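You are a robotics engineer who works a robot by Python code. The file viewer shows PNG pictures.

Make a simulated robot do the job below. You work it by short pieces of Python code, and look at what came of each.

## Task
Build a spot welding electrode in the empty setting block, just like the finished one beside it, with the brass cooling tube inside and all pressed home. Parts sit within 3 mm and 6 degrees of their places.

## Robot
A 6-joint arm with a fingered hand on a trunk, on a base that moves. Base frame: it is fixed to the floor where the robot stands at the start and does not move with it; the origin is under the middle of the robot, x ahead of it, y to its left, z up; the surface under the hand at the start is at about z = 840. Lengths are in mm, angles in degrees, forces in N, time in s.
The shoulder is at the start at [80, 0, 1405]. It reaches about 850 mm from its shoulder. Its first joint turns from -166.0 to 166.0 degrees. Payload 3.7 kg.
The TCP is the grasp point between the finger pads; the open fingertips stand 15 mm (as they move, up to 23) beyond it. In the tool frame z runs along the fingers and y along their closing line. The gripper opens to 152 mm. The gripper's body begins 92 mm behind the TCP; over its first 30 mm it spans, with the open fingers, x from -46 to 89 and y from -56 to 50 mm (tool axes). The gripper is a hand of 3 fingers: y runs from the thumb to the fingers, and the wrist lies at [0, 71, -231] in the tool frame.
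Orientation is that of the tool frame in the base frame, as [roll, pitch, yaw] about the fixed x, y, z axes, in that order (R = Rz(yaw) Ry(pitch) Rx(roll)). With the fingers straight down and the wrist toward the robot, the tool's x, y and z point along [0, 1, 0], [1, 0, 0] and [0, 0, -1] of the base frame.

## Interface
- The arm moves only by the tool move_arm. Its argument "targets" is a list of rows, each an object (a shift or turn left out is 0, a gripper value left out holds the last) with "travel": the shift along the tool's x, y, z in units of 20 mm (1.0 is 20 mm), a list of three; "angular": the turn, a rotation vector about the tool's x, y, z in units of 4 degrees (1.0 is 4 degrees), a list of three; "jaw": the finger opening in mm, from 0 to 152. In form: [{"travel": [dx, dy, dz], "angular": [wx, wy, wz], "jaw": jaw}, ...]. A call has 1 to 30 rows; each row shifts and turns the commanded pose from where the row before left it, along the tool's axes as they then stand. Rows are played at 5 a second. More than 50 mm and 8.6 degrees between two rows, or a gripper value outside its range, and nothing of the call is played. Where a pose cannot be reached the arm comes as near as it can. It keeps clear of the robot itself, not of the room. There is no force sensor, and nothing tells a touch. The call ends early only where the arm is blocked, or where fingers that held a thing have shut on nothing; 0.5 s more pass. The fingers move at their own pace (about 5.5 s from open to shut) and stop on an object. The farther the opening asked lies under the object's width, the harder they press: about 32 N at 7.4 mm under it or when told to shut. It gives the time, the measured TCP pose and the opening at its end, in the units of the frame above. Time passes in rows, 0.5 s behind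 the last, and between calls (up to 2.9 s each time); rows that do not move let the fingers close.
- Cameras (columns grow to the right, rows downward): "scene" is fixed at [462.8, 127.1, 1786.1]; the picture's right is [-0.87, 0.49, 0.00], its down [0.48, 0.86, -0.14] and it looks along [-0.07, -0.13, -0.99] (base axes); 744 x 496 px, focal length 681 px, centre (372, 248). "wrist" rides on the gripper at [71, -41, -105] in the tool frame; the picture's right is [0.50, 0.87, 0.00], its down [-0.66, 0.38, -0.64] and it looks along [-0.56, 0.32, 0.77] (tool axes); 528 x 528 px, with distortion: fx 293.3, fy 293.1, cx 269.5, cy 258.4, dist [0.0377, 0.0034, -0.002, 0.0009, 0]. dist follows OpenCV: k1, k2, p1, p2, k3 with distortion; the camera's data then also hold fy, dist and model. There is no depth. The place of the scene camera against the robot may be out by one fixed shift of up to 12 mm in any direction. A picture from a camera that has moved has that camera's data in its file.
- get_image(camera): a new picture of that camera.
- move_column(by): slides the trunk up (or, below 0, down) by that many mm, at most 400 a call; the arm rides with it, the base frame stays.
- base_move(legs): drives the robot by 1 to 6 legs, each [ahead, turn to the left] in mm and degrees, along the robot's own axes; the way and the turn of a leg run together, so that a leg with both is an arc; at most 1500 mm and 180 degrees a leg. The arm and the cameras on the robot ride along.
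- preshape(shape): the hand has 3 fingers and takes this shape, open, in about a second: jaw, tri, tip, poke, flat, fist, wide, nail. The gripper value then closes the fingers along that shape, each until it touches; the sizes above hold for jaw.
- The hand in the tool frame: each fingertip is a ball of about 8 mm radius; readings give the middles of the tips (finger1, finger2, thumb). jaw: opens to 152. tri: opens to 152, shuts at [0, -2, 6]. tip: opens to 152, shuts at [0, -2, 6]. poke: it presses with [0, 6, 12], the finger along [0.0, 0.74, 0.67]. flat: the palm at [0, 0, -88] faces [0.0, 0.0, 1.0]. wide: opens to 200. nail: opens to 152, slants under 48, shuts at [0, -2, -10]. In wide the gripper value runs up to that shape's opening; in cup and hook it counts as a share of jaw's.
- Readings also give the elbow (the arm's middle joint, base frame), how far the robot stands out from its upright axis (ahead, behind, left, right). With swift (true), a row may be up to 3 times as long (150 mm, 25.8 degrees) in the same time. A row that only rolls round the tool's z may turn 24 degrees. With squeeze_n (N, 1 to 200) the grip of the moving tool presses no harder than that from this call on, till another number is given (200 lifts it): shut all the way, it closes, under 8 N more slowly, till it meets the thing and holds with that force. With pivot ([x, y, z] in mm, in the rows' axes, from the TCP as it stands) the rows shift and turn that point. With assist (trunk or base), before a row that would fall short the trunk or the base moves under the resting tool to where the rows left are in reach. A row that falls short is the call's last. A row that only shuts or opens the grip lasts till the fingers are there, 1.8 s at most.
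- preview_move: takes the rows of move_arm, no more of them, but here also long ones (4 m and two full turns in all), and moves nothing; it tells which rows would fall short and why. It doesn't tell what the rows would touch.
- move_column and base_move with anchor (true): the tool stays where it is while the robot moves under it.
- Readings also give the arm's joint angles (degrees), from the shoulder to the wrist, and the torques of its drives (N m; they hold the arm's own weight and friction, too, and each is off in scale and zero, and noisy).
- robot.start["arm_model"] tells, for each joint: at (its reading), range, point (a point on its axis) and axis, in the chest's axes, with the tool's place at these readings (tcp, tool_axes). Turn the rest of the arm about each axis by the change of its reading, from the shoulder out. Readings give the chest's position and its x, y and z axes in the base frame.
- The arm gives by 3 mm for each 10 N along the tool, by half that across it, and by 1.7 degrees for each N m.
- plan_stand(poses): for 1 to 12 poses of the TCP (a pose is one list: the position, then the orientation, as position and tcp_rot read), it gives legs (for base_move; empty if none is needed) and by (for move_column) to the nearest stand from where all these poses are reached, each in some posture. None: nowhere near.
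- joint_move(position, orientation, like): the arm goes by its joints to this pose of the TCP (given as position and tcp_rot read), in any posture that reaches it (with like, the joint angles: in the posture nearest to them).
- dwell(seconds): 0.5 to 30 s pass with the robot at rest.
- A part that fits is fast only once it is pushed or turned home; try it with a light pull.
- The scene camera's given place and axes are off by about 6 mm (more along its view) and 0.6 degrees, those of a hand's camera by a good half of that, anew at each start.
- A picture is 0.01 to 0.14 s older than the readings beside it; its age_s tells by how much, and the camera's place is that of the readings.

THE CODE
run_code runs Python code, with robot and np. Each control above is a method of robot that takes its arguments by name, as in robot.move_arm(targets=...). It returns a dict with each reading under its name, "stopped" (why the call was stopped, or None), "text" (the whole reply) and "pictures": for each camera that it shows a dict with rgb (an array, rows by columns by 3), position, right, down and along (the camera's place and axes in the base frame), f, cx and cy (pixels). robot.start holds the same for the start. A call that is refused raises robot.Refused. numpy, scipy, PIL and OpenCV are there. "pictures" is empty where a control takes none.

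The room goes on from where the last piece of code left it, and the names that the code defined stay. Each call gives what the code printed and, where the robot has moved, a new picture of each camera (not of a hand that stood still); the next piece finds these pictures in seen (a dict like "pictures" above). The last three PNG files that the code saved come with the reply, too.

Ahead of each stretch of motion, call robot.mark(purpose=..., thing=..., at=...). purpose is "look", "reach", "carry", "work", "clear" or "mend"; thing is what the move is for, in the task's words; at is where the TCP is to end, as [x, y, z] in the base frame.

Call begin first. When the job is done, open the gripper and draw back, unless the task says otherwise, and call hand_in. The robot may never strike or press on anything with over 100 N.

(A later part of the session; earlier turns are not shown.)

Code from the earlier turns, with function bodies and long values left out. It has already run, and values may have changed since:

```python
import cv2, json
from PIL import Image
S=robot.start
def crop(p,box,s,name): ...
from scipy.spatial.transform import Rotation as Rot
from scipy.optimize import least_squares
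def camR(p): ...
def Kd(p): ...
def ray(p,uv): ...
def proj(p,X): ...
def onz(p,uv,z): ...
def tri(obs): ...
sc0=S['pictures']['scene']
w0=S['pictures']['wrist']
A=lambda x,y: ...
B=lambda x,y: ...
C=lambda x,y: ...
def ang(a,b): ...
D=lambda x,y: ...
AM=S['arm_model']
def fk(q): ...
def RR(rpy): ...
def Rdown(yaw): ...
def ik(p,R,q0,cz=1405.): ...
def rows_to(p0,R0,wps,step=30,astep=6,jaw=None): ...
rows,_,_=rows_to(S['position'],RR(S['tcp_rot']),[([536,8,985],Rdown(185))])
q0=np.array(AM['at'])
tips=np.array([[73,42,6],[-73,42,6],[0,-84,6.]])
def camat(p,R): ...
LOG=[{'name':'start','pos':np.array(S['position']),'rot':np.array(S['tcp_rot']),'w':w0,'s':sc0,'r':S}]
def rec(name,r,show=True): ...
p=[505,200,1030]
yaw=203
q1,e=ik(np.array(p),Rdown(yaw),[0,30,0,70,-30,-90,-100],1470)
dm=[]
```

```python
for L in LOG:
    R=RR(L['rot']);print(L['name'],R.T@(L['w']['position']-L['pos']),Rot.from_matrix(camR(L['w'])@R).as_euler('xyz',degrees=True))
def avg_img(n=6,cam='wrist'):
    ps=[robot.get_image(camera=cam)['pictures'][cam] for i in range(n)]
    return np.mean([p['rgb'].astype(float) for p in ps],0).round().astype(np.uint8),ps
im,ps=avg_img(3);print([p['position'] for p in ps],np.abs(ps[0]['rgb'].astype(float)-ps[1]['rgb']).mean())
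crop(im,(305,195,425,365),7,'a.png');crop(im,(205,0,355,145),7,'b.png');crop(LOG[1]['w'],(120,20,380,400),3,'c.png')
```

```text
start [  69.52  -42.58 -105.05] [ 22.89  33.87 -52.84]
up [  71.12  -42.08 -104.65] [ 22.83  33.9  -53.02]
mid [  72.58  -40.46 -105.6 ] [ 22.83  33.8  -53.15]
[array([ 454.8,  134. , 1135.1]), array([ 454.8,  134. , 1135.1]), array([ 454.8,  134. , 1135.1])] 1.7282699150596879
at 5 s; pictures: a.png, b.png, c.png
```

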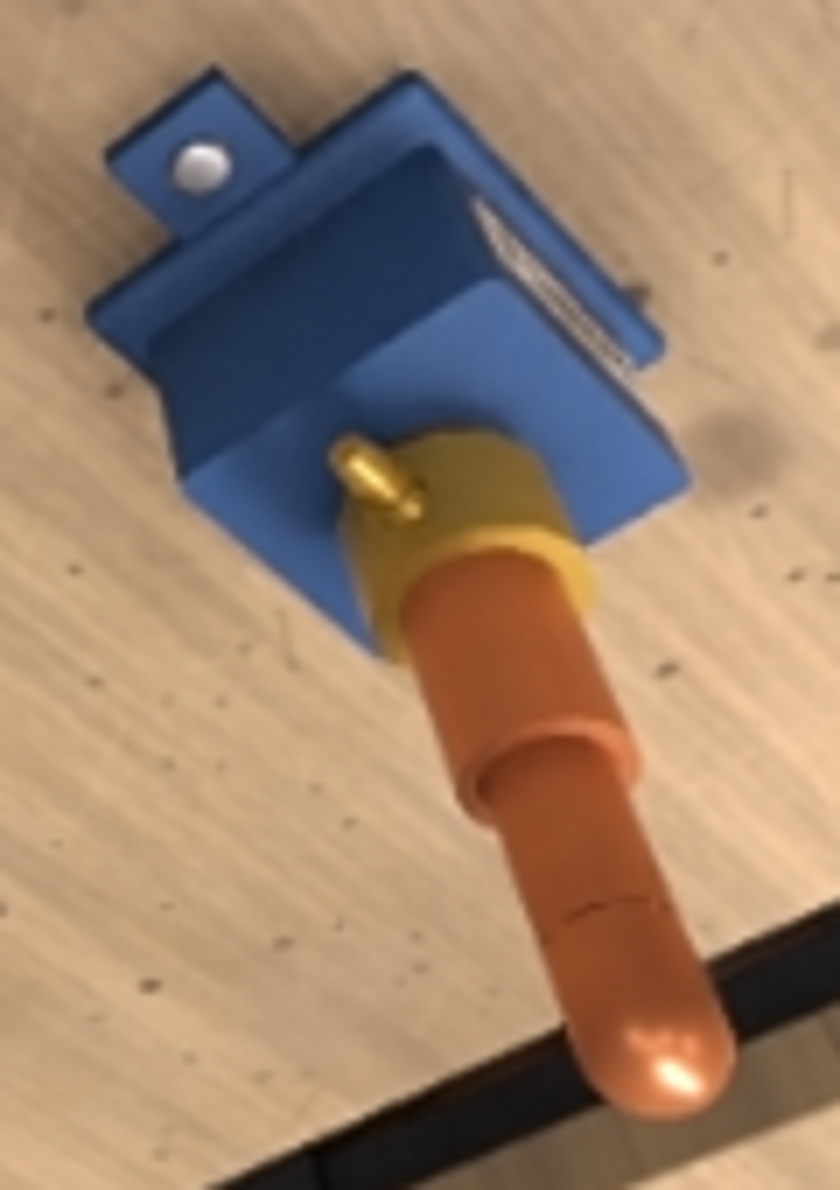

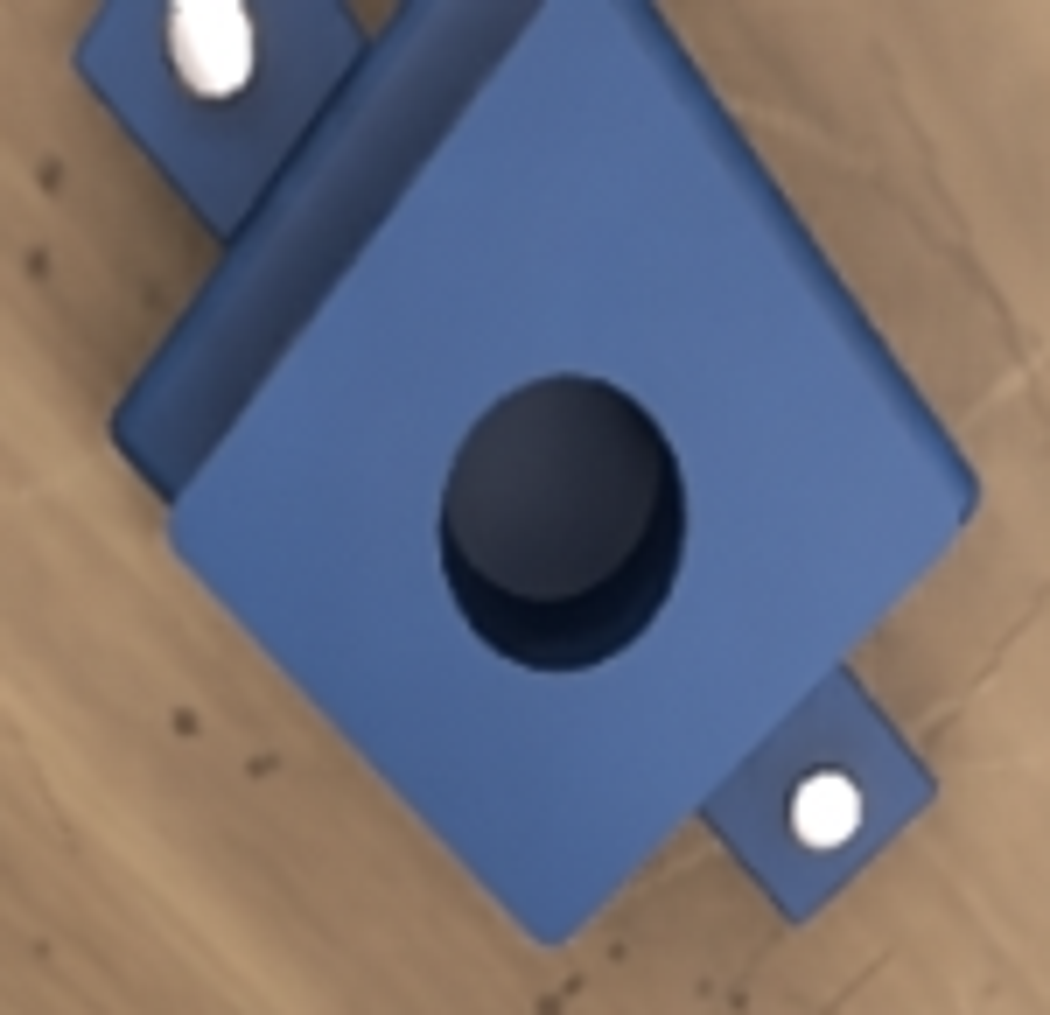

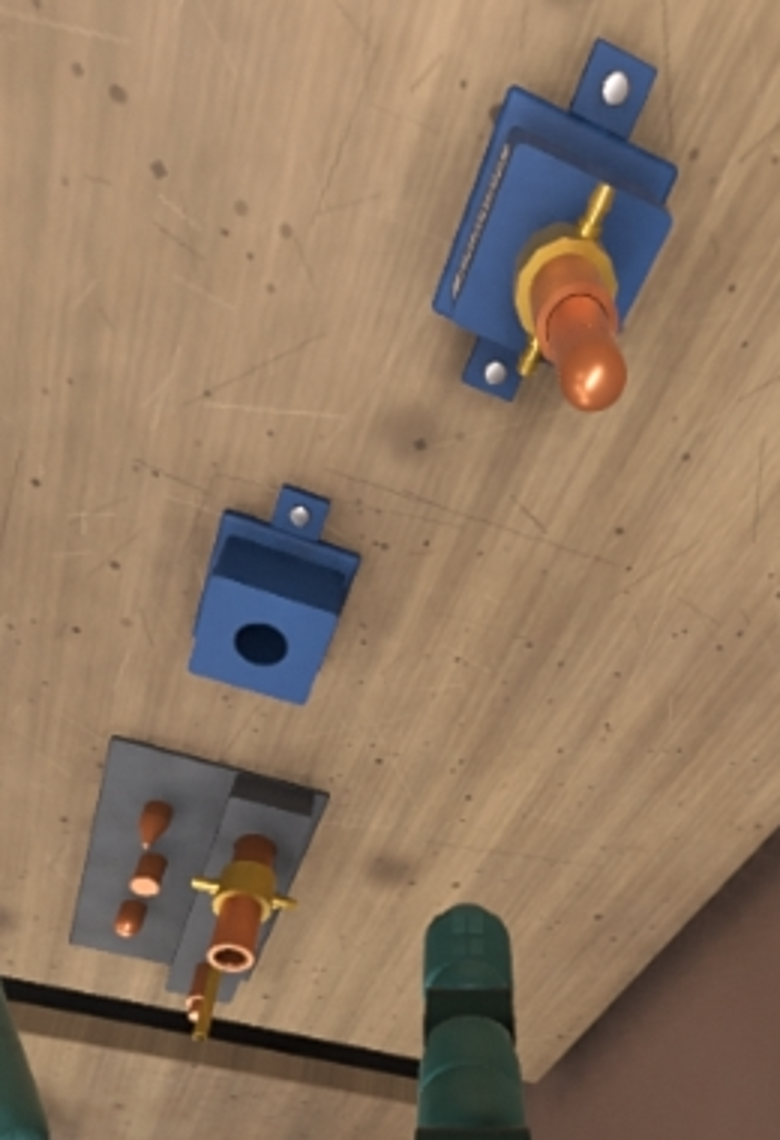

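```python
LOG[2]['w']=dict(LOG[2]['w'],rgb=im)
CMD={'p':np.array([505,200,1030.]),'R':Rdown(203)}
def go(wps,name,step=30,astep=6,jaw=None,extra=0,show=True,**kw):
    rows,p,R=rows_to(CMD['p'],CMD['R'],wps,step,astep,jaw)
    rows+=[{'travel':[0,0,0],'angular':[0,0,0]}]*extra
    r=robot.move_arm(targets=rows,**kw);CMD['p']=p;CMD['R']=R
    L=rec(name,r,show);L['cmd']=p.copy();L['cmdR']=R.copy()
    L['w']=dict(L['w'],rgb=avg_img(3)[0])
    print(' cmd',p,'err',L['pos']-p)
    if r['stopped']:print(r['text'])
    return L
robot.mark(purpose='reach',thing='electrode holder',at=[536,8,920])
L=go([([536,8,995],Rdown(186))],'above holder',step=17,jaw=62)
```

```text
3 above holder t 7.4 stop None [536.3, 7.0, 994.3] [179.8, 0.1, -173.9] | later [536.3, 7.0, 994.3] [179.8, 0.1, -173.9] w 61.6 [[34.1, 20.0, 6.5], [-33.1, 20.1, 5.6], [-0.4, -38.2, 5.5]] 
 q [-9.7, 28.6, 0.0, 77.6, -41.3, -104.5, -97.8] tq [-0.54, 11.56, 2.17, 3.1, -0.48, -0.3, -0.33] chest [-1.0, -1.1, 1469.8]
 cmd [536.   8. 995.] err [ 0.3 -1.  -0.7]
at 7 s; pictures: scene, wrist
```

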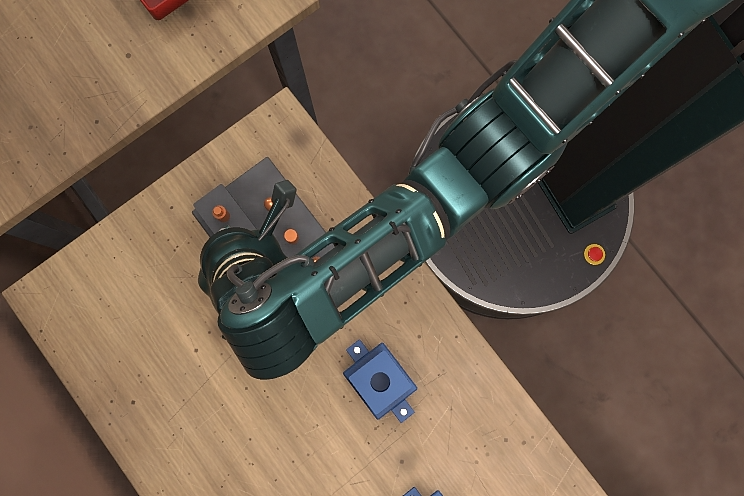

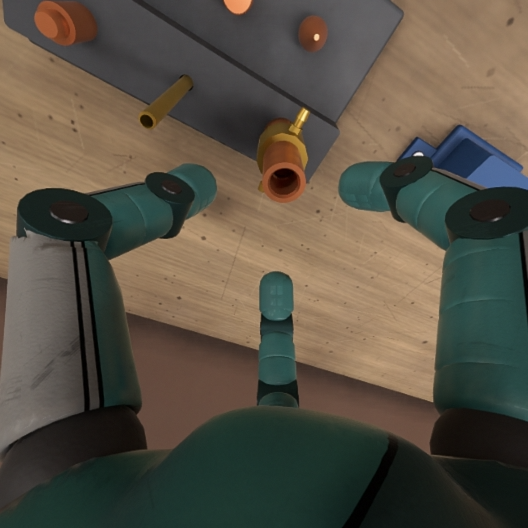

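```python
# nominal mount
Ms=[Rot.from_matrix(camR(L['w'])@RR(L['rot'])) for L in LOG]
M0=Rot.concatenate(Ms).mean().as_matrix()  # rows: cam axes in tool frame
T0=np.array([71.,-41,-105]);print(M0)
CAL={'dt':np.zeros(3),'dr':np.zeros(3),'st':np.zeros(3),'sr':np.zeros(3),'z':830.,'v':{}}
def toolpose(i,cal=None):
    cal=cal or CAL;L=LOG[i];v=cal['v'].get(i,np.zeros(6))
    return L['pos']+v[:3],Rot.from_rotvec(np.radians(v[3:])).as_matrix()@RR(L['rot'])
def camfrom(p,R,cal=None):
    cal=cal or CAL;c=dict(w0)
    c['position']=p+R@(T0+cal['dt']);Rc=Rot.from_rotvec(np.radians(cal['dr'])).as_matrix()@M0@R.T
    c['right'],c['down'],c['along']=Rc;return c
def cam(i,cal=None):
    cal=cal or CAL
    if i=='s':
        c=dict(sc0);c['position']=sc0['position']+cal['st'];c['right'],c['down'],c['along']=Rot.from_rotvec(np.radians(cal['sr'])).as_matrix()@camR(sc0);return c
    if i<0:i+=len(LOG)
    c=camfrom(*toolpose(i,cal),cal);c['rgb']=LOG[i]['w']['rgb'];return c
X0,X1,Y0,Y1,RES=300,820,-300,620,0.8
gx,gy=np.meshgrid(np.arange(X0,X1,RES),np.arange(Y0,Y1,RES),indexing='ij')
def fproj(c,X):
    Xc=(np.atleast_2d(X)-c['position'])@camR(c).T;z=np.maximum(Xc[:,2],1e-3);x=Xc[:,0]/z;y=Xc[:,1]/z
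    k1,k2,p1,p2,_=c.get('dist',np.zeros(5));r2=x*x+y*y;g=1+k1*r2+k2*r2*r2
    return np.c_[c['f']*(x*g+2*p1*x*y+p2*(r2+2*x*x))+c['cx'],c.get('fy',c['f'])*(y*g+p1*(r2+2*y*y)+2*p2*x*y)+c['cy']]
PO=0.5  # array index = continuous coordinate - PO
def woodmask(rgb):
    h=cv2.cvtColor(cv2.GaussianBlur(rgb,(0,0),1.2),cv2.COLOR_RGB2HSV)
    m=((h[...,0]>=10)&(h[...,0]<=22)&(h[...,1]>45)&(h[...,1]<135)&(h[...,2]>75)).astype(np.uint8)
    m=cv2.morphologyEx(m,cv2.MORPH_CLOSE,np.ones((3,3),np.uint8));return cv2.erode(m,np.ones((7,7),np.uint8))
def ortho(c,z):
    uv=fproj(c,np.c_[gx.ravel(),gy.ravel(),np.full(gx.size,z)]).reshape(*gx.shape,2).clip(-50,2000).astype(np.float32)-PO
    im=cv2.remap(c['rgb'],uv[...,0],uv[...,1],cv2.INTER_CUBIC);m=cv2.remap(woodmask(c['rgb']),uv[...,0],uv[...,1],cv2.INTER_NEAREST)
    g=np.log(im.astype(np.float32).mean(2)+5);mf=m.astype(np.float32)
    hp=cv2.GaussianBlur(g,(0,0),1.0)-cv2.GaussianBlur(g*mf,(0,0),5)/(cv2.GaussianBlur(mf,(0,0),5)+1e-4)
    return im,(hp*mf).astype(np.float32),m
O={i:ortho(cam(i),CAL['z']) for i in['s',0,2,3]}
Image.fromarray(np.vstack([np.hstack([O[i][0]*(0.5+0.5*O[i][2][...,None]) for i in pr]) for pr in(('s',0),(2,3))]).astype(np.uint8)).resize((1725,975)).save('a.png')
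crop(LOG[3]['w'],(0,0,360,230),4,'b.png')
```

```text
[[ 0.5   0.87 -0.  ]
 [-0.66  0.38 -0.64]
 [-0.56  0.32  0.77]]
at 7 s; pictures: a.png, b.png
```

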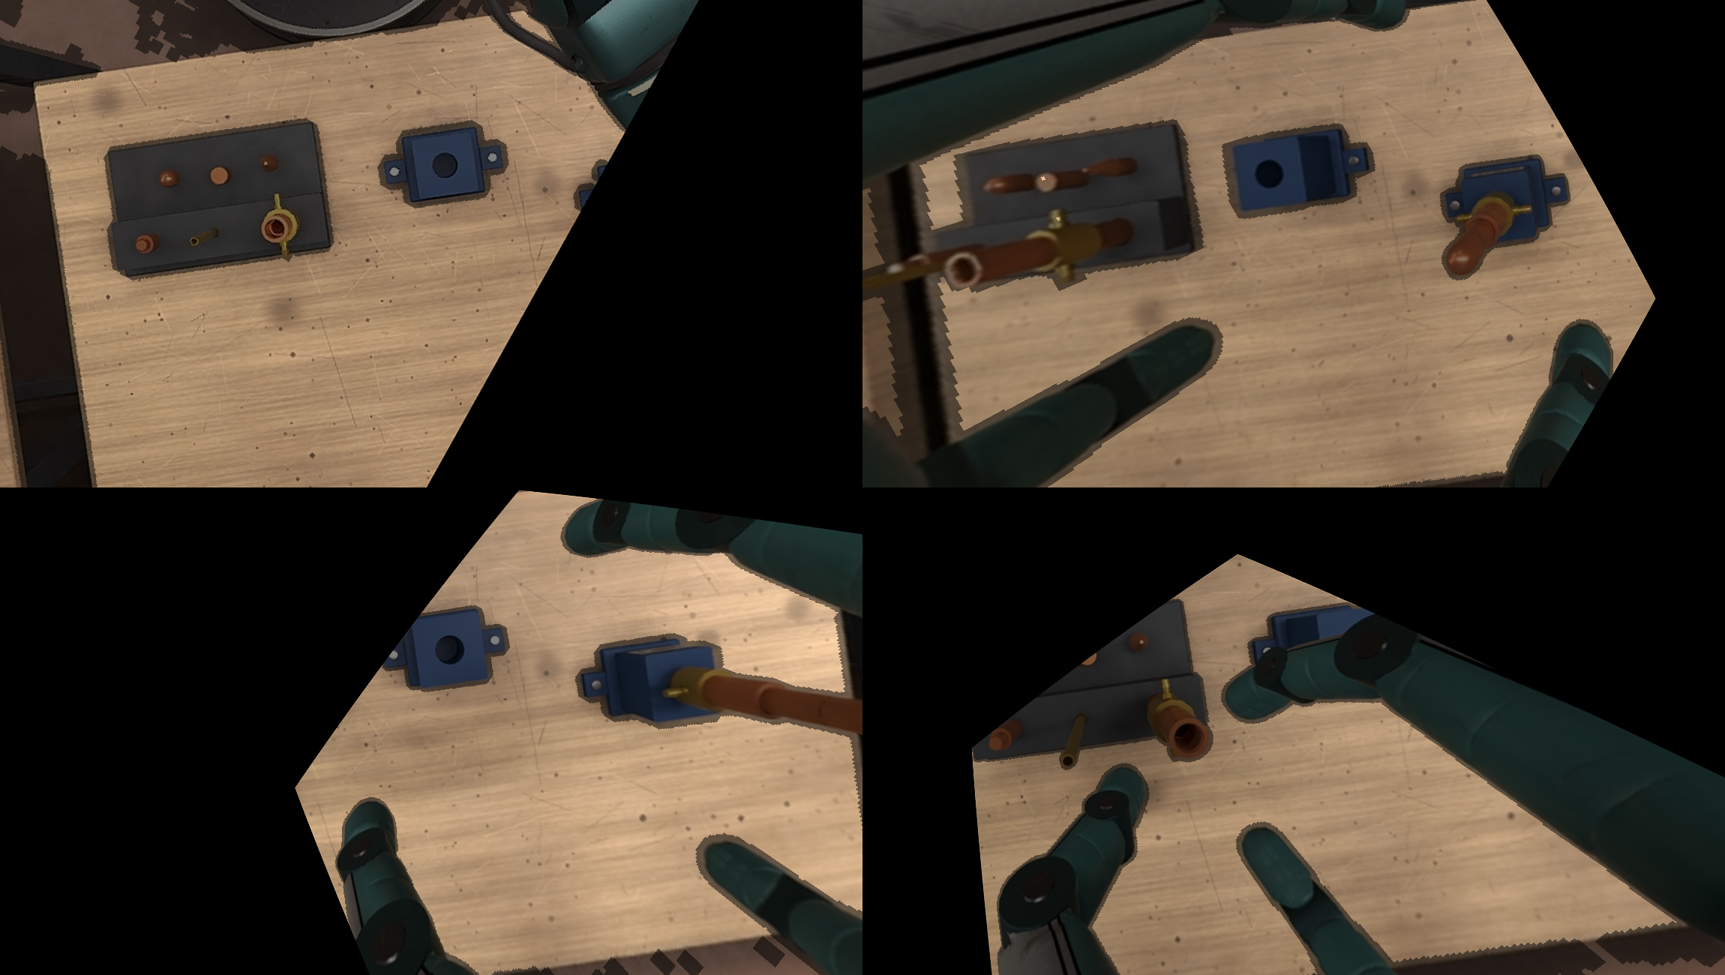

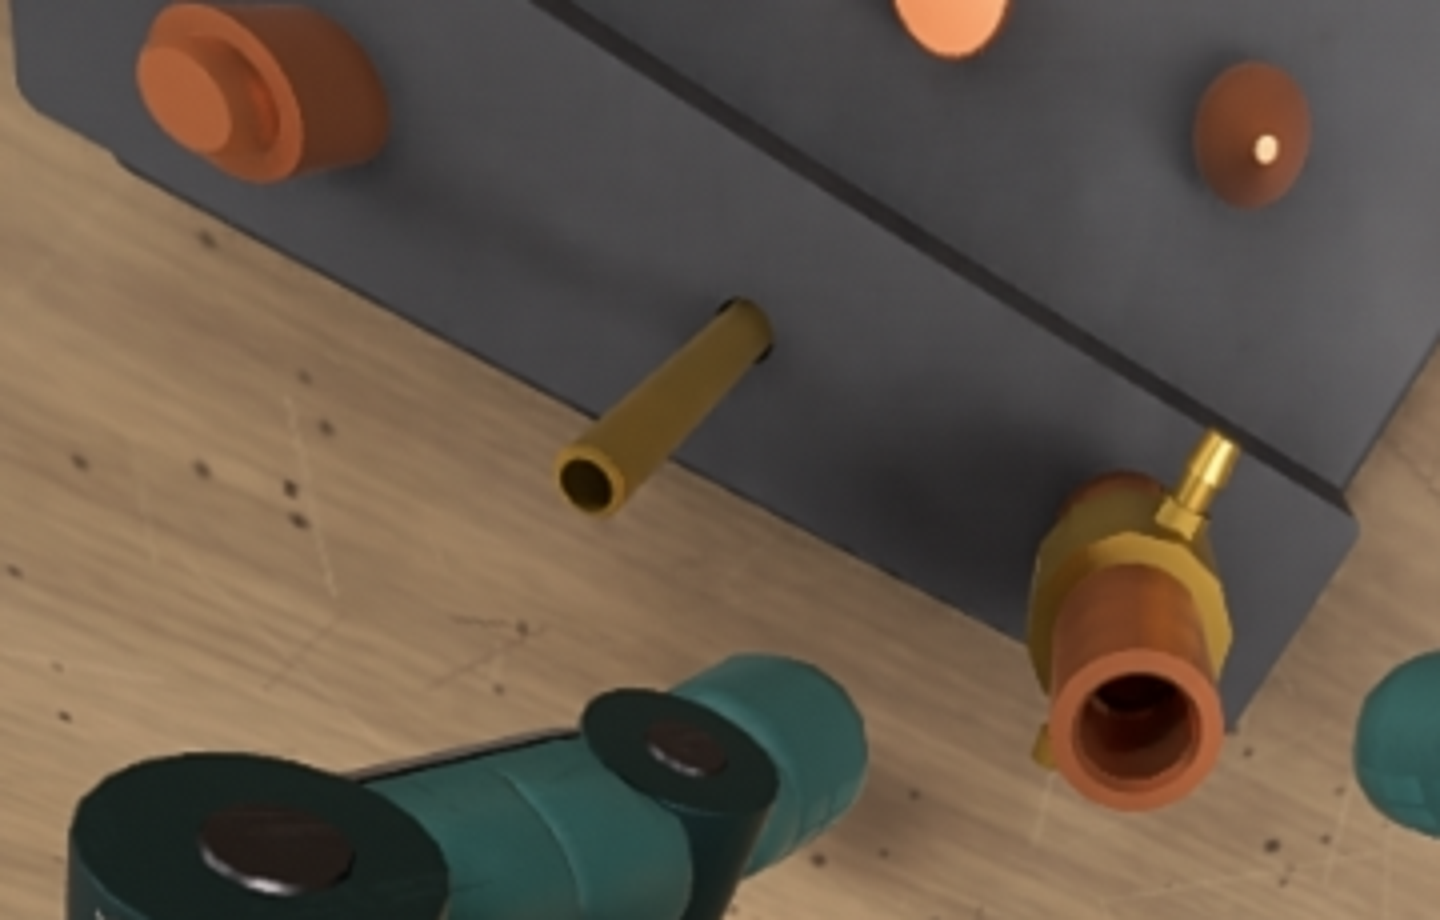

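```python
import itertools,copy,time
def tablemask():
    # inside table edges
    a=np.radians(8.1);u=(gx-476)*np.cos(a)+(gy-172)*np.sin(a);v=-(gx-476)*np.sin(a)+(gy-172)*np.cos(a)
    return ((u>-140)&(u<330)&(v>-410)&(v<400)).astype(np.uint8)
TM=tablemask()
def match(ca,cb,Oa,Ob,z,H=14,SR=14,thr=0.72):
    k=np.ones((2*H+1,2*H+1),np.uint8)
    m=cv2.erode(Oa[2]*Ob[2]*TM,k);m[:H+SR+1]=0;m[-H-SR-1:]=0;m[:,:H+SR+1]=0;m[:,-H-SR-1:]=0
    if m.sum()==0:return None
    pts=cv2.goodFeaturesToTrack(Oa[1],70,0.02,16,mask=m,blockSize=7)
    if pts is None:return None
    out=[]
    for x,y in pts[:,0].astype(int):
        t=Oa[1][y-H:y+H+1,x-H:x+H+1];s=Ob[1][y-H-SR:y+H+SR+1,x-H-SR:x+H+SR+1]
        n=cv2.matchTemplate(s,t,cv2.TM_CCOEFF_NORMED);j,i=np.unravel_index(n.argmax(),n.shape)
        if n.max()<thr or min(i,j)<1 or max(i,j)>2*SR-1:continue
        g=np.array([n[j,i+1]-n[j,i-1],n[j+1,i]-n[j-1,i]])/2
        hxy=(n[j+1,i+1]+n[j-1,i-1]-n[j+1,i-1]-n[j-1,i+1])/4
        Hs=np.array([[n[j,i+1]+n[j,i-1]-2*n[j,i],hxy],[hxy,n[j+1,i]+n[j-1,i]-2*n[j,i]]])
        d=-np.linalg.solve(Hs,g)
        if np.abs(d).max()>1:continue
        out.append([X0+y*RES,Y0+x*RES,z,X0+(y+j-SR+d[1])*RES,Y0+(x+i-SR+d[0])*RES,z])
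    if len(out)<4:return None
    out=np.array(out);return fproj(ca,out[:,:3]),fproj(cb,out[:,3:])
def normed(c,uv):
    K,d=Kd(c);n=cv2.undistortPoints(np.array(uv,float).reshape(-1,1,2),K,d)[:,0];return np.c_[n,np.ones(len(n))]
MT={}
def domatch(views,only=None):
    O={i:ortho(cam(i),CAL['z']) for i in views}
    for a,b in itertools.combinations(views,2):
        if only and a not in only and b not in only:continue
        m=match(cam(a),cam(b),O[a],O[b],CAL['z'])
        if m is not None:MT[a,b]=(normed(cam(a),m[0]),normed(cam(b),m[1]))
def hit(c,n,z):
    v=n@camR(c);return c['position']+v*((z-c['position'][2])/v[:,2])[:,None]
EXTRA=[]
def ba(views):
    vs=[v for v in views if v!='s']
    def un(x):return {'dt':x[:3],'dr':x[3:6],'st':x[6:9],'sr':x[9:12],'z':x[12],'v':{v:x[13+6*k:19+6*k] for k,v in enumerate(vs)}}
    def res(x,rob=True):
        cal=un(x);cs={v:cam(v,cal) for v in views};r=[]
        for (a,b),(na,nb) in MT.items():
            if a in cs and b in cs:r.append((hit(cs[a],na,cal['z'])-hit(cs[b],nb,cal['z']))[:,:2].ravel()/0.6)
        r=np.concatenate(r)
        if not rob:return r*0.6
        r=np.sign(r)*np.sqrt(np.log1p(r*r))
        e=[f(cal) for f in EXTRA]
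        return np.concatenate([r,x[:3]/3,x[3:6]/0.4,x[6:9]/10,x[9:12]/0.7,(x[13:].reshape(-1,6)/[.4,.4,.4,.08,.08,.08]).ravel()]+e)
    x0=np.r_[CAL['dt'],CAL['dr'],CAL['st'],CAL['sr'],CAL['z'],np.concatenate([CAL['v'].get(v,np.zeros(6)) for v in vs])]
    s=least_squares(res,x0,max_nfev=30,x_scale='jac');c=un(s.x);vv=CAL['v'];vv.update(c['v']);CAL.update(c);CAL['v']=vv
    sd=np.sqrt(np.diag(np.linalg.inv(s.jac.T@s.jac)));r=res(s.x,False)
    print('n',len(r)//2,'med',np.median(np.abs(r)).round(2),{k:v for k,v in CAL.items() if k!='v'},'\nsd',sd[:13])
    for v in vs:print(' ',v,CAL['v'][v])
V=['s',0,1,2,3]
for it in range(2):
    domatch(V);ba(V)
print({k:len(v[0]) for k,v in MT.items()})
```

```text
n 544 med 0.06 {'dt': array([-4.97,  0.69,  0.17]), 'dr': array([ 0.21,  0.39, -0.35]), 'st': array([-2.72,  6.01,  1.76]), 'sr': array([-0.09,  0.13, -0.54]), 'z': np.float64(836.7857945221317)} 
sd [0.6  0.63 2.87 0.04 0.1  0.11 2.41 2.38 3.2  0.15 0.14 0.14 2.99]
  0 [-0.11 -0.13 -0.26  0.    0.03 -0.03]
  1 [ 0.09  0.13 -0.3   0.02  0.04 -0.05]
  2 [-0.19  0.2   0.23  0.06  0.07 -0.01]
  3 [ 0.21 -0.21  0.33 -0.   -0.07  0.07]
n 554 med 0.06 {'dt': array([-4.96,  0.64,  0.18]), 'dr': array([ 0.21,  0.39, -0.35]), 'st': array([-2.89,  6.69,  1.87]), 'sr': array([-0.13,  0.17, -0.54]), 'z': np.float64(836.6861714305811)} 
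sd [0.6  0.63 2.87 0.04 0.1  0.11 2.4  2.37 3.19 0.15 0.13 0.14 2.99]
  0 [-0.11 -0.11 -0.28 -0.    0.02 -0.03]
  1 [ 0.09  0.11 -0.3   0.03  0.03 -0.04]
  2 [-0.19  0.2   0.23  0.05  0.07 -0.01]
  3 [ 0.21 -0.21  0.35 -0.01 -0.07  0.07]
{('s', 0): 59, ('s', 1): 56, ('s', 2): 41, ('s', 3): 46, (0, 1): 70, (0, 2): 70, (0, 3): 54, (1, 2): 68, (1, 3): 57, (2, 3): 33}
at 7 s; pictures: none, as the robot has not moved
```

```python
from PIL import ImageDraw
from scipy.ndimage import map_coordinates
def circ(c,r,n=48,a0=0,a1=360,ax=(0,0,1)):
    ax=np.array(ax,float);ax/=np.linalg.norm(ax);e1=np.array([1.,0,0]);e1-=ax*(e1@ax);e1/=np.linalg.norm(e1);e2=np.cross(ax,e1)
    t=np.radians(np.linspace(a0,a1,n));return np.array(c)+r*(np.outer(np.cos(t),e1)+np.outer(np.sin(t),e2))
def sphsil(c,ctr,r,toward=None,half=180,n=40):
    d=np.array(ctr)-c['position'];D=np.linalg.norm(d);d/=D
    e1=np.array(toward if toward is not None else c['right'],float);e1=e1-d*(e1@d);e1/=np.linalg.norm(e1);e2=np.cross(d,e1)
    t=np.radians(np.linspace(-half,half,n));return ctr-d*r*r/D+r*np.sqrt(1-r*r/D/D)*(np.outer(np.cos(t),e1)+np.outer(np.sin(t),e2))
def cylsil(c,a,b,r,n=12):
    a=np.array(a,float);b=np.array(b,float);ax=(b-a)/np.linalg.norm(b-a);d=c['position']-a;d=d-ax*(d@ax);D=np.linalg.norm(d);d/=D;s=np.cross(ax,d)
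    return [np.linspace(a,b,n)+r*(d*r/D+sg*s*np.sqrt(1-r*r/D/D)) for sg in(1,-1)]
def overlay(c,curves,box,s,name=None,pts=None):
    im=Image.fromarray(c['rgb']).crop(box);im=im.resize((int(im.width*s),int(im.height*s)),Image.BICUBIC);d=ImageDraw.Draw(im)
    for X in curves:
        uv=(fproj(c,X)-box[:2])*s
        if len(uv)>1:d.line([tuple(u) for u in uv],fill=(0,255,0),width=1)
        else:d.ellipse([uv[0,0]-2,uv[0,1]-2,uv[0,0]+2,uv[0,1]+2],fill=(0,255,255))
    if pts is not None:
        for u in (np.array(pts)-box[:2])*s:d.ellipse([u[0]-1.5,u[1]-1.5,u[0]+1.5,u[1]+1.5],fill=(255,0,255))
    if name:im.save(name)
    return im
def edges(c,X,k):
    uv=fproj(c,X);t=np.gradient(uv,axis=0);t/=np.linalg.norm(t,axis=1)[:,None];n=np.c_[-t[:,1],t[:,0]]
    s=np.arange(-k-1,k+1.01,0.1);P=uv[:,None]+s[None,:,None]*n[:,None]-PO
    v=np.stack([map_coordinates(c['rgb'][...,j].astype(float),[P[...,1],P[...,0]],order=3,mode='nearest') for j in range(3)],-1)
    g=np.linalg.norm(v[:,10:]-v[:,:-10],axis=2);ss=s[5:-5];j=g.argmax(1)
    ok=(j>0)&(j<len(ss)-1)&(g.max(1)>7)&(uv>2).all(1)&(uv<np.array(c['rgb'].shape[1::-1])-2).all(1)
    return uv+ss[j][:,None]*n,n,ok
def efit(model,x0,ks=(4,2.5,1.5),prior=None,verbose=True):
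    """model(x)->list of (cam,curve)"""
    x=np.array(x0,float)
    for k in ks:
        E=[edges(c,X,k) for c,X in model(x)]
        def f(x):
            r=[(((fproj(c,X)-e)*n).sum(1))[ok]/0.3 for (c,X),(e,n,ok) in zip(model(x),E)]
            r=np.concatenate(r);r=np.sign(r)*np.sqrt(np.log1p(r*r/k**2))*k
            return np.r_[r,prior(x)] if prior else r
        s=least_squares(f,x);x=s.x
    sd=np.sqrt(np.diag(np.linalg.pinv(s.jac.T@s.jac)))
    if verbose:print('fit',x,'sd',sd,'med px',(np.median(np.abs(s.fun))*0.3).round(2),'n',len(s.fun))
    return x,E
def tipsat(i):
    T=np.array(LOG[i]['rr']['fingertips'] if 'rr' in LOG[i] else LOG[i]['r']['fingertips']);p,R=toolpose(i);return p+T@R.T
print(LOG[3]['rr']['fingertips'],LOG[3]['rr']['gripper_width'])
for i,n in((2,'a.png'),(3,'b.png')):
    c=cam(i);overlay(c,[sphsil(c,t,rr) for t in tipsat(i) for rr in(8,10)],(0,80,528,400),3,n)
```

```text
Traceback (most recent call last):
  File "code13", line 46, in <module>
    print(LOG[3]['rr']['fingertips'],LOG[3]['rr']['gripper_width'])
          ~~~~~~~~~~~~^^^^^^^^^^^^^^
KeyError: 'fingertips'
at 7 s; pictures: none, as the robot has not moved
```

```python
print(LOG[3]['rr']['text'])
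def tipsat(i):
    T=np.array(LOG[i]['r']['fingertips']);p,R=toolpose(i);return p+T@R.T
for i,n in((2,'a.png'),(3,'b.png')):
    c=cam(i);overlay(c,[sphsil(c,t,rr) for t in tipsat(i) for rr in(8,10)],(0,80,528,400),3,n)
```

```text
taken
at 7 s; pictures: a.png, b.png
```

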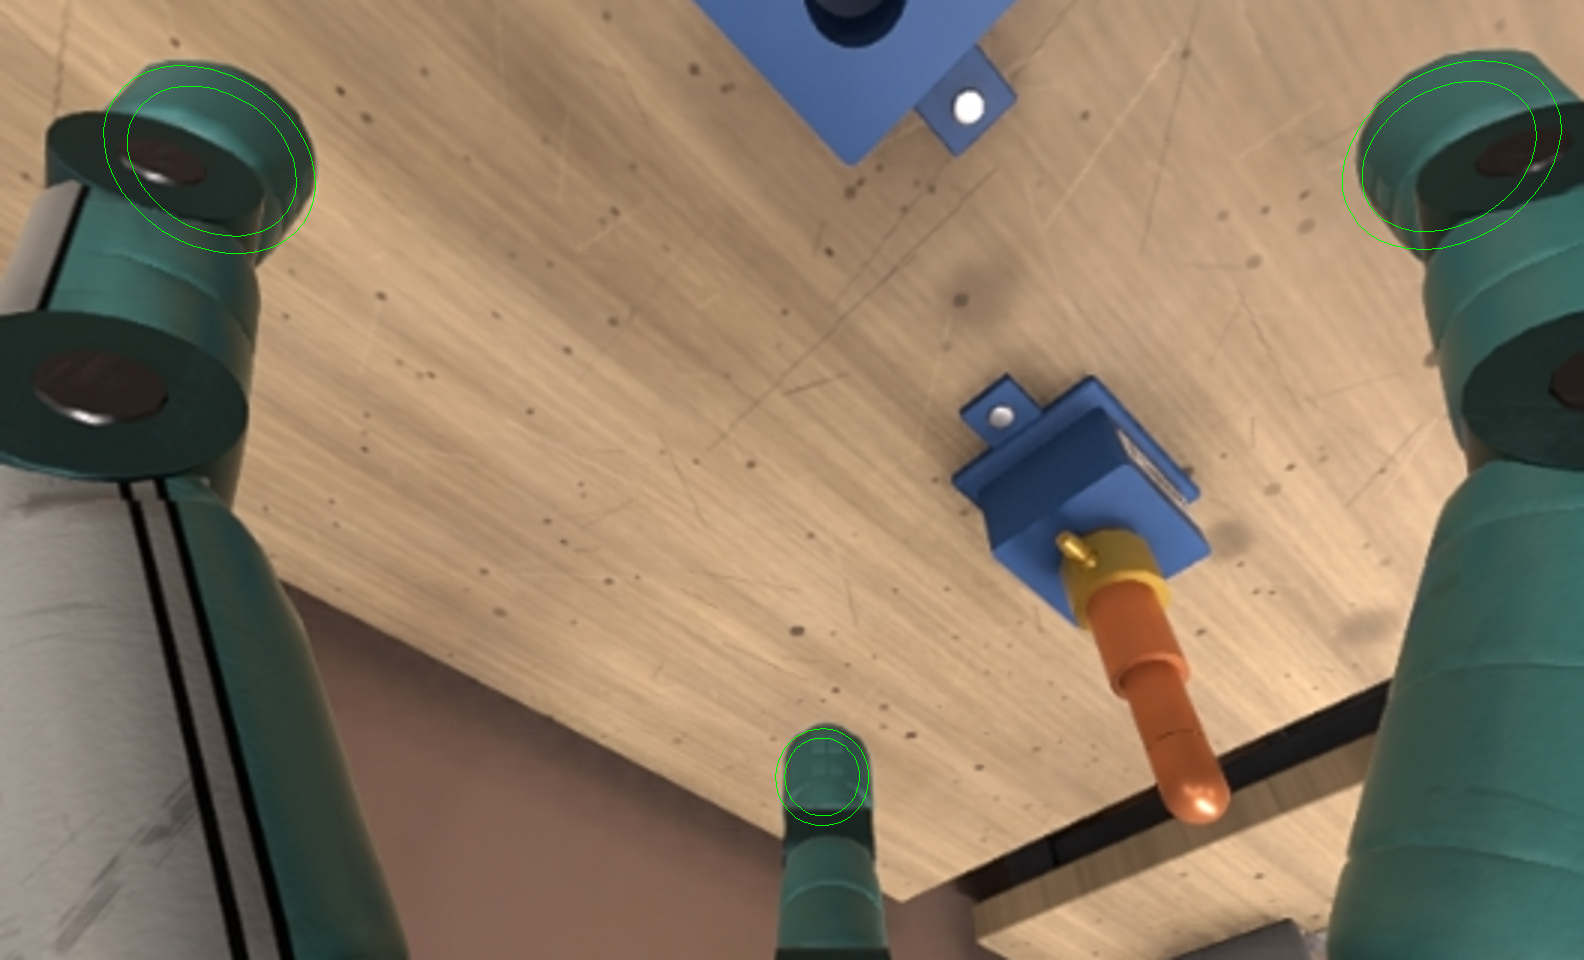

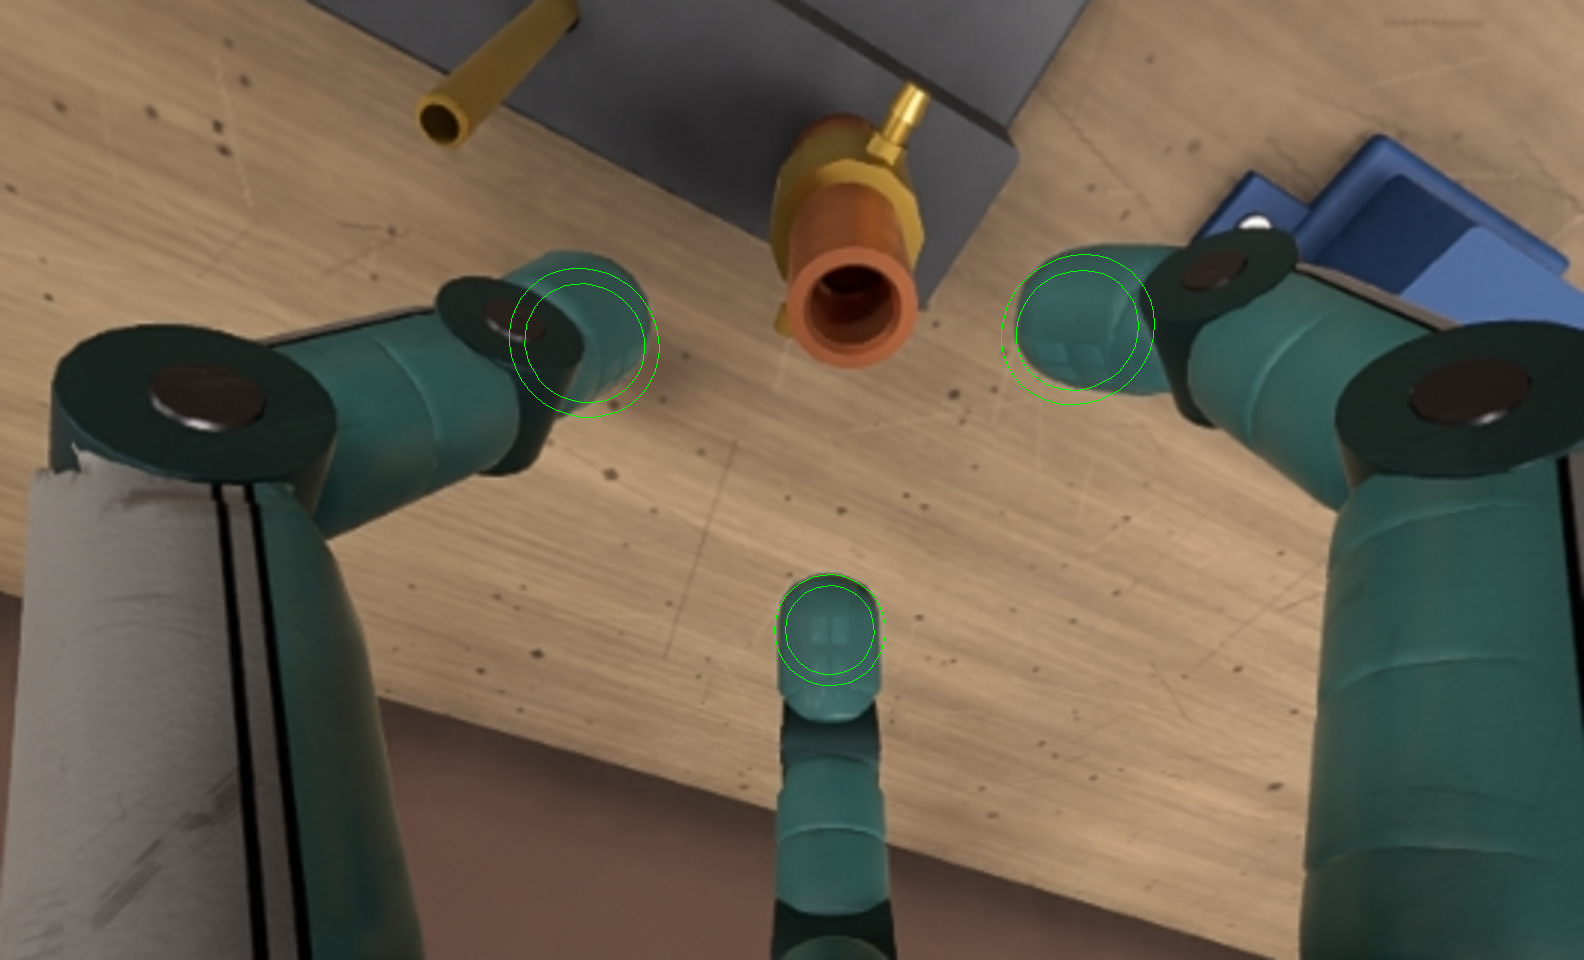

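```python
EXTRA[:]=[lambda cal:np.array([(cal['dt'][2]+2)/0.1])]
ba(V)
cs=cam('s');c0,c1,c2,c3=[cam(i) for i in range(4)]
E3=lambda x,y:(x/4,y/4)
print('holder',*tri([(cs,A(474,757)),(c0,B(392,928)),(c3,E3(1137,730))]))
print('tube',*tri([(cs,A(291,515)),(c0,B(341,1062)),(c3,E3(591,482))]))
print('shank',*tri([(cs,A(186,352)),(c0,B(334,998)),(c3,E3(184,99))]))
print('barb',*tri([(cs,A(597,700)),(c0,B(323,777)),(c3,E3(1223,435))]))
print('rack corner',*tri([(cs,A(680,845)),(c0,B(396,618)),(c3,E3(1358,518))]))
hx=tri([(cs,A(474,757)),(c0,B(392,928)),(c3,E3(1137,730))])[0]
xh,E=efit(lambda x:[(c,circ(x[:3],x[3])) for c in(cs,c0,c1,c3)]+[(c3,circ(x[:3],x[4]))],[*hx,12.5,9.5],ks=(2,1.5,1))
hb=tri([(cs,(380,382)),(c0,B(444,368)),(c2,(205+563/7,522/7))])[0]
xb,E=efit(lambda x:[(c,circ(x[:3],x[3])) for c in(cs,c0,c1,c2)],[*hb,13],ks=(2,1.5,1))
overlay(c3,[circ(xh[:3],xh[3]),circ(xh[:3],xh[4])]+cylsil(c3,xh[:3],xh[:3]-[0,0,80],xh[3]),(235,95,335,215),8,'a.png')
overlay(c2,[circ(xb[:3]-[0,0,d],xb[3]) for d in(0,30,40)],(245,35,325,115),8,'b.png')
overlay(c0,[circ(xh[:3]-[0,0,d],r) for d,r in((0,12.5),(35,17.5),(60,17.5),(80,12.5))],(160,315,225,410),10,'c.png')
```

```text
n 554 med 0.06 {'dt': array([-4.96,  0.65, -2.  ]), 'dr': array([ 0.21,  0.39, -0.35]), 'st': array([-2.9 ,  6.7 ,  4.01]), 'sr': array([-0.13,  0.17, -0.54]), 'z': np.float64(838.8829522235297)} 
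sd [0.6  0.63 0.1  0.04 0.1  0.11 2.4  2.37 1.49 0.15 0.13 0.14 0.76]
  0 [-0.11 -0.11 -0.29 -0.    0.02 -0.03]
  1 [ 0.09  0.11 -0.3   0.03  0.03 -0.04]
  2 [-0.19  0.19  0.23  0.05  0.07 -0.01]
  3 [ 0.21 -0.2   0.35 -0.01 -0.07  0.07]
holder [532.65  10.89 943.99] [0.47, 0.18, 0.32]
tube [543.13 -63.42 951.83] [0.43, 0.41, 0.66]
shank [ 550.91 -127.86  902.79] [0.83, 1.29, 0.52]
barb [501.55   6.77 899.96] [0.41, 0.41, 0.36]
rack corner [502.88  46.64 863.17] [1.1, 0.52, 0.87]
fit [532.63  11.06 945.18  12.5    9.32] sd [0.04 0.04 0.09 0.03 0.03] med px 0.15 n 209
fit [475.16 174.83 884.93  12.76] sd [0.03 0.04 0.09 0.02] med px 0.09 n 192
at 7 s; pictures: a.png, b.png, c.png
```

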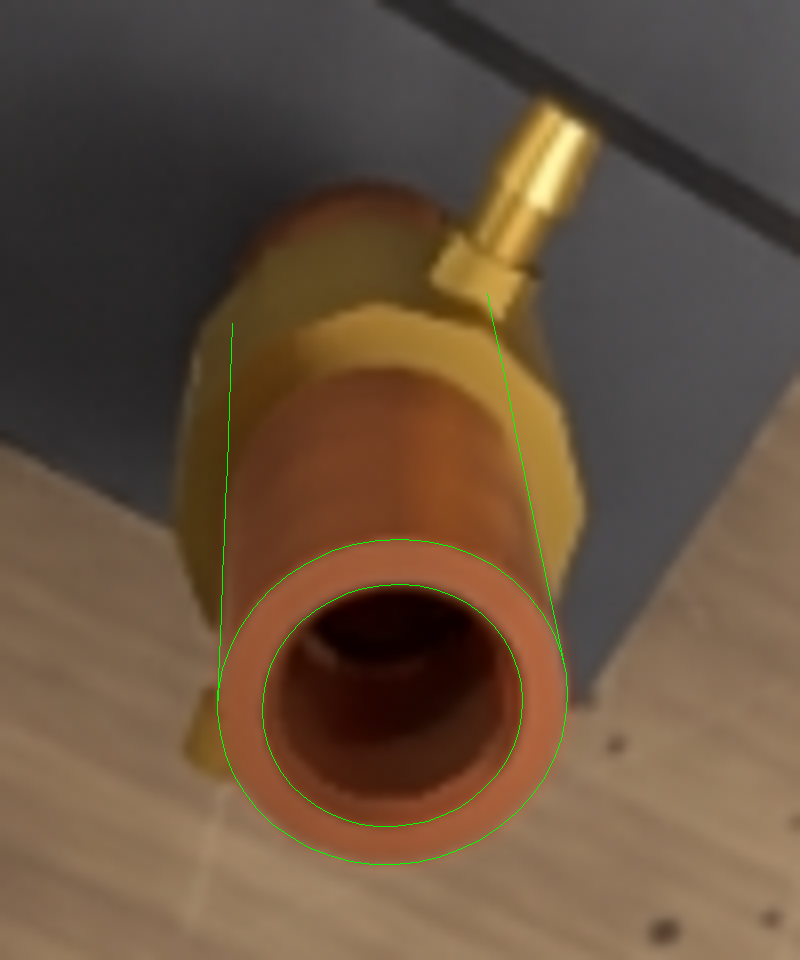

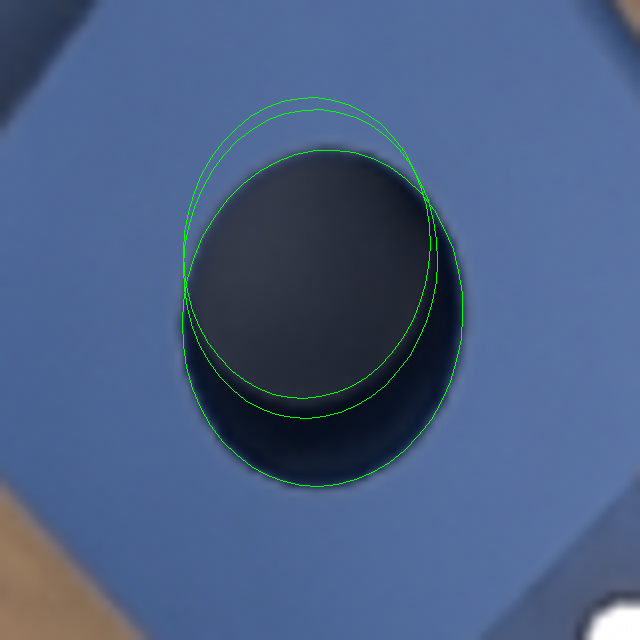

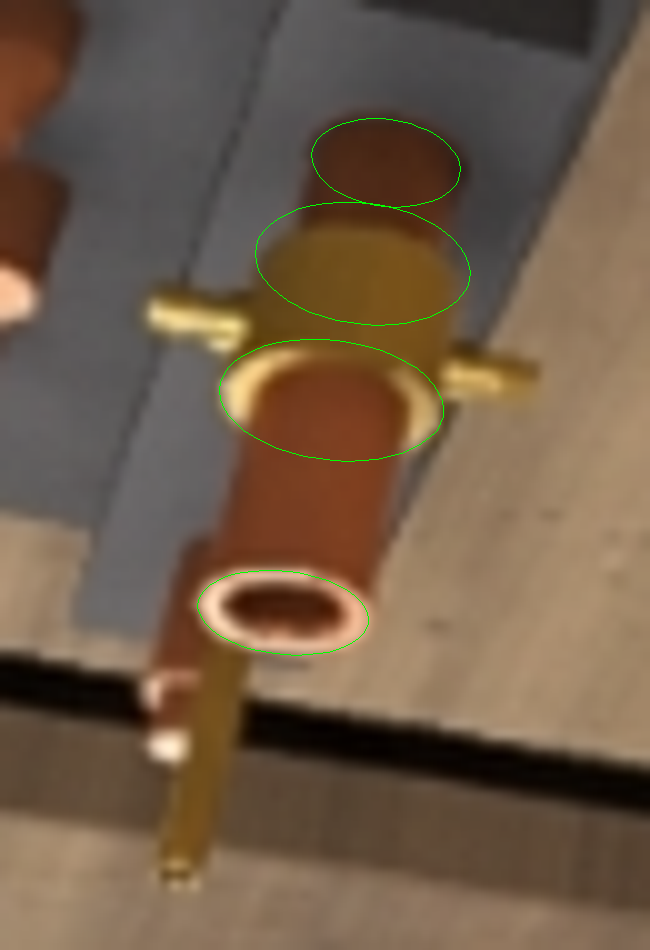

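```python
def toward(c,X):d=c['position']-X;return np.degrees(np.arctan2(d[1],d[0]))
def near(c,X,r,h=70,n=20,ax=(0,0,1)):a=toward(c,np.array(X));return circ(X,r,n,a-h,a+h,ax)
F2=lambda x,y:(305+x/7,195+y/7);G1=lambda x,y:(120+x/3,20+y/3)
md=tri([(c0,C(538,965)),(c2,F2(658,1040)),(c1,G1(593,375))]);print(md)
xd,E=efit(lambda x:[(c,sphsil(c,x[:3],x[3],[0,0,1],80)) for c in(c0,c1,c2)],[*md[0],9],ks=(2,1.5,1))
mh=tri([(c0,C(490,815)),(c2,F2(547,775)),(c1,G1(578,322))]);print(mh)
xm,E=efit(lambda x:[(c,near(c,x[:3],12.5,100)) for c in(c0,c1,c2)],mh[0],ks=(2,1.5,1))
def P(z):return np.array([xm[0],xm[1],z])
xc,E=efit(lambda x:[(c,near(c,P(x[0]),12.5)) for c in(c2,)],[xm[2]-35],ks=(2,1.5,1))
cur=[near(c2,P(z),r,90) for z,r in((xm[2],12.5),(xc[0],12.5),(xc[0],17),(xc[0]-20,17),(885,12.5),(xm[2]+25,9))]+[sphsil(c2,xd[:3],xd[3])]
overlay(c2,cur,(330,235,425,365),9,'a.png')
bb=tri([(c0,C(355,893)),(c2,F2(345,450)),(c1,G1(526,372))]);print('barb',bb)
o=onz(c0,C(556,465),bb[0][2]);print(o,ang(bb[0],o))
a,b=onz(c1,G1(526,372),bb[0][2]),onz(c1,G1(606,187),bb[0][2]);print(a,b,ang(a,b))
a,b=onz(cs,A(597,700),900),onz(cs,A(406,838),900);print(a,b,ang(a,b),ang(onz(c3,E3(1223,435),900),xh[:3]))
a,b=onz(cs,D(162,119),845),onz(cs,D(442,491),845);print(ang(a,b))
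```

```text
(array([507.3 , 381.43, 989.01]), [0.25, 0.27, 0.13])
fit [507.69 381.19 988.92   8.97] sd [0.04 0.04 0.12 0.06] med px 0.1 n 119
(array([507.82, 381.74, 945.79]), [0.69, 0.07, 0.72])
fit [507.77 381.17 946.86] sd [0.07 0.06 0.15] med px 0.14 n 52
fit [913.06] sd [0.13] med px 0.1 n 20
barb (array([512.22, 350.24, 901.69]), [0.37, 0.19, 0.41])
[503.14 412.15 901.69] 98.34553695235184
[512.38 350.63 901.69] [503.38 411.64 901.69] 98.39390362805611
[501.7    7.16 900.  ] [562.42  14.12 900.  ] 6.541119580137996 8.43628269662334
97.70009888042631
at 7 s; pictures: a.png
```

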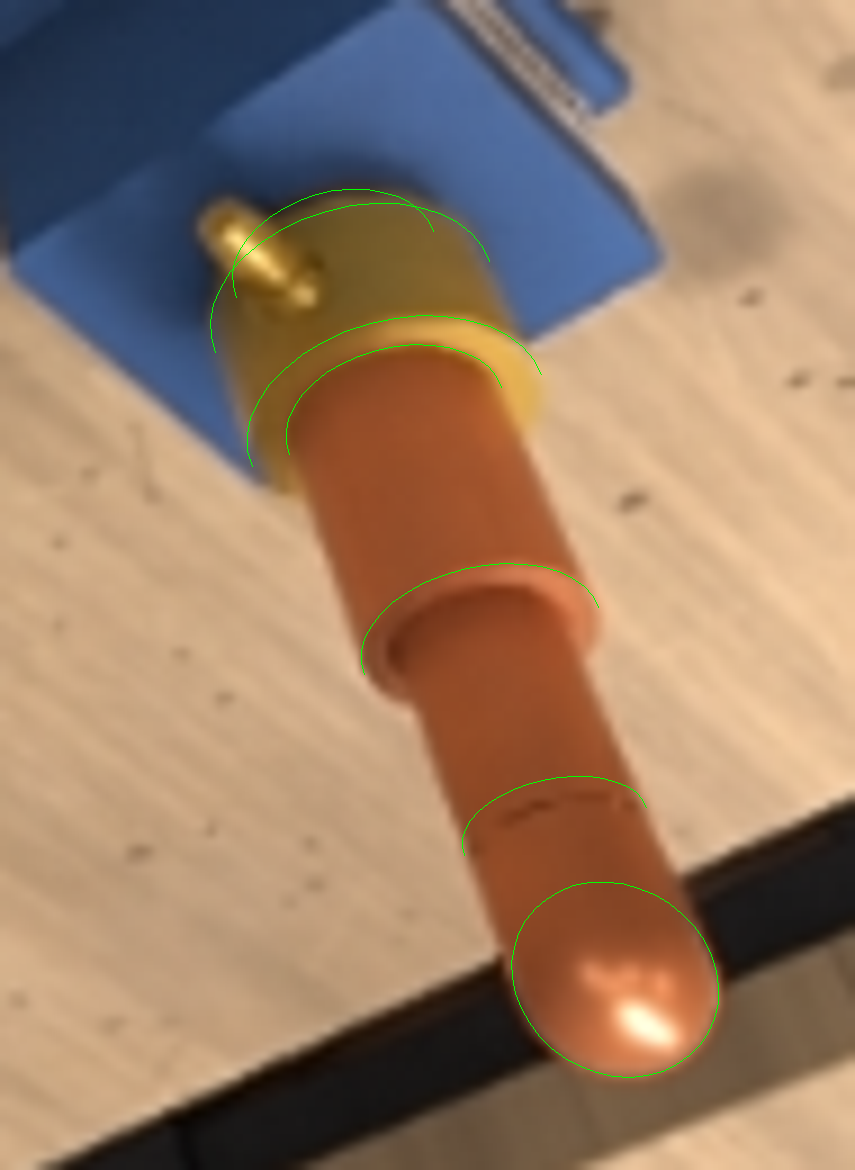

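```python
def loc(i=-1,refs=None,verbose=True):
    """refine the tool pose of view i from the table marks"""
    if i<0:i+=len(LOG)
    refs=refs or V
    for it in range(2):
        ci=cam(i);Oi=ortho(ci,CAL['z']);Pw=[];N=[]
        for a in refs:
            if a==i:continue
            ca=cam(a);key=(a,tuple(ca['position'].round(3)))
            if key not in OC:OC[key]=ortho(ca,CAL['z'])
            m=match(ca,ci,OC[key],Oi,CAL['z'])
            if m is None:continue
            MT[a,i]=(normed(ca,m[0]),normed(ci,m[1]));Pw.append(hit(ca,MT[a,i][0],CAL['z']));N.append(MT[a,i][1])
        if not Pw:print('no match');return toolpose(i)
        Pw=np.vstack(Pw);N=np.vstack(N)
        def f(v):
            cal=dict(CAL,v={i:v});r=(hit(cam(i,cal),N,CAL['z'])-Pw)[:,:2].ravel()/0.4
            return np.r_[np.sign(r)*np.sqrt(np.log1p(r*r)),v/[.5,.5,.5,.1,.1,.1]]
        s=least_squares(f,CAL['v'].get(i,np.zeros(6)));CAL['v'][i]=s.x
    p,R=toolpose(i)
    if verbose:print('loc',i,'n',len(N),'med',(np.median(np.abs(s.fun))*.4).round(2),'corr',s.x,'TCP',p,Rot.from_matrix(R).as_euler('xyz',degrees=True))
    return p,R
OC={}
robot.mark(purpose='reach',thing='electrode holder',at=[532.6,11.1,927])
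L=go([([532.4,11.7,965],Rdown(186)),([532.4,11.7,927.5],Rdown(186))],'at holder',step=14,jaw=38)
p,R=loc()
c=cam(-1);overlay(c,[circ(xh[:3],12.5),circ(xh[:3],9.3),circ(xh[:3]-[0,0,34],17)],(160,140,400,380),4,'a.png')
```

```text
4 at holder t 9.1 stop None [536.1, 12.1, 953.3] [179.9, 1.8, -173.8] | later [536.1, 12.1, 953.3] [179.9, 1.8, -173.8] w 37.9 [[12.7, 6.6, -2.3], [-12.1, 6.6, -1.4], [0.1, -27.3, 6.2]] 
 q [-10.3, 28.1, 0.0, 68.0, -40.2, -96.3, -90.0] tq [0.21, -7.09, 2.07, -7.98, 2.65, -0.05, -0.02] chest [-9.3, 0.4, 1470.5]
 cmd [532.4  11.7 927.5] err [ 3.7  0.4 25.8]
loc 4 n 171 med 0.06 corr [-0.49 -0.15 -1.37 -0.05  0.07  0.  ] TCP [535.61  11.95 951.93] [ 179.95    1.73 -173.8 ]
at 9 s; pictures: scene, wrist, a.png
```

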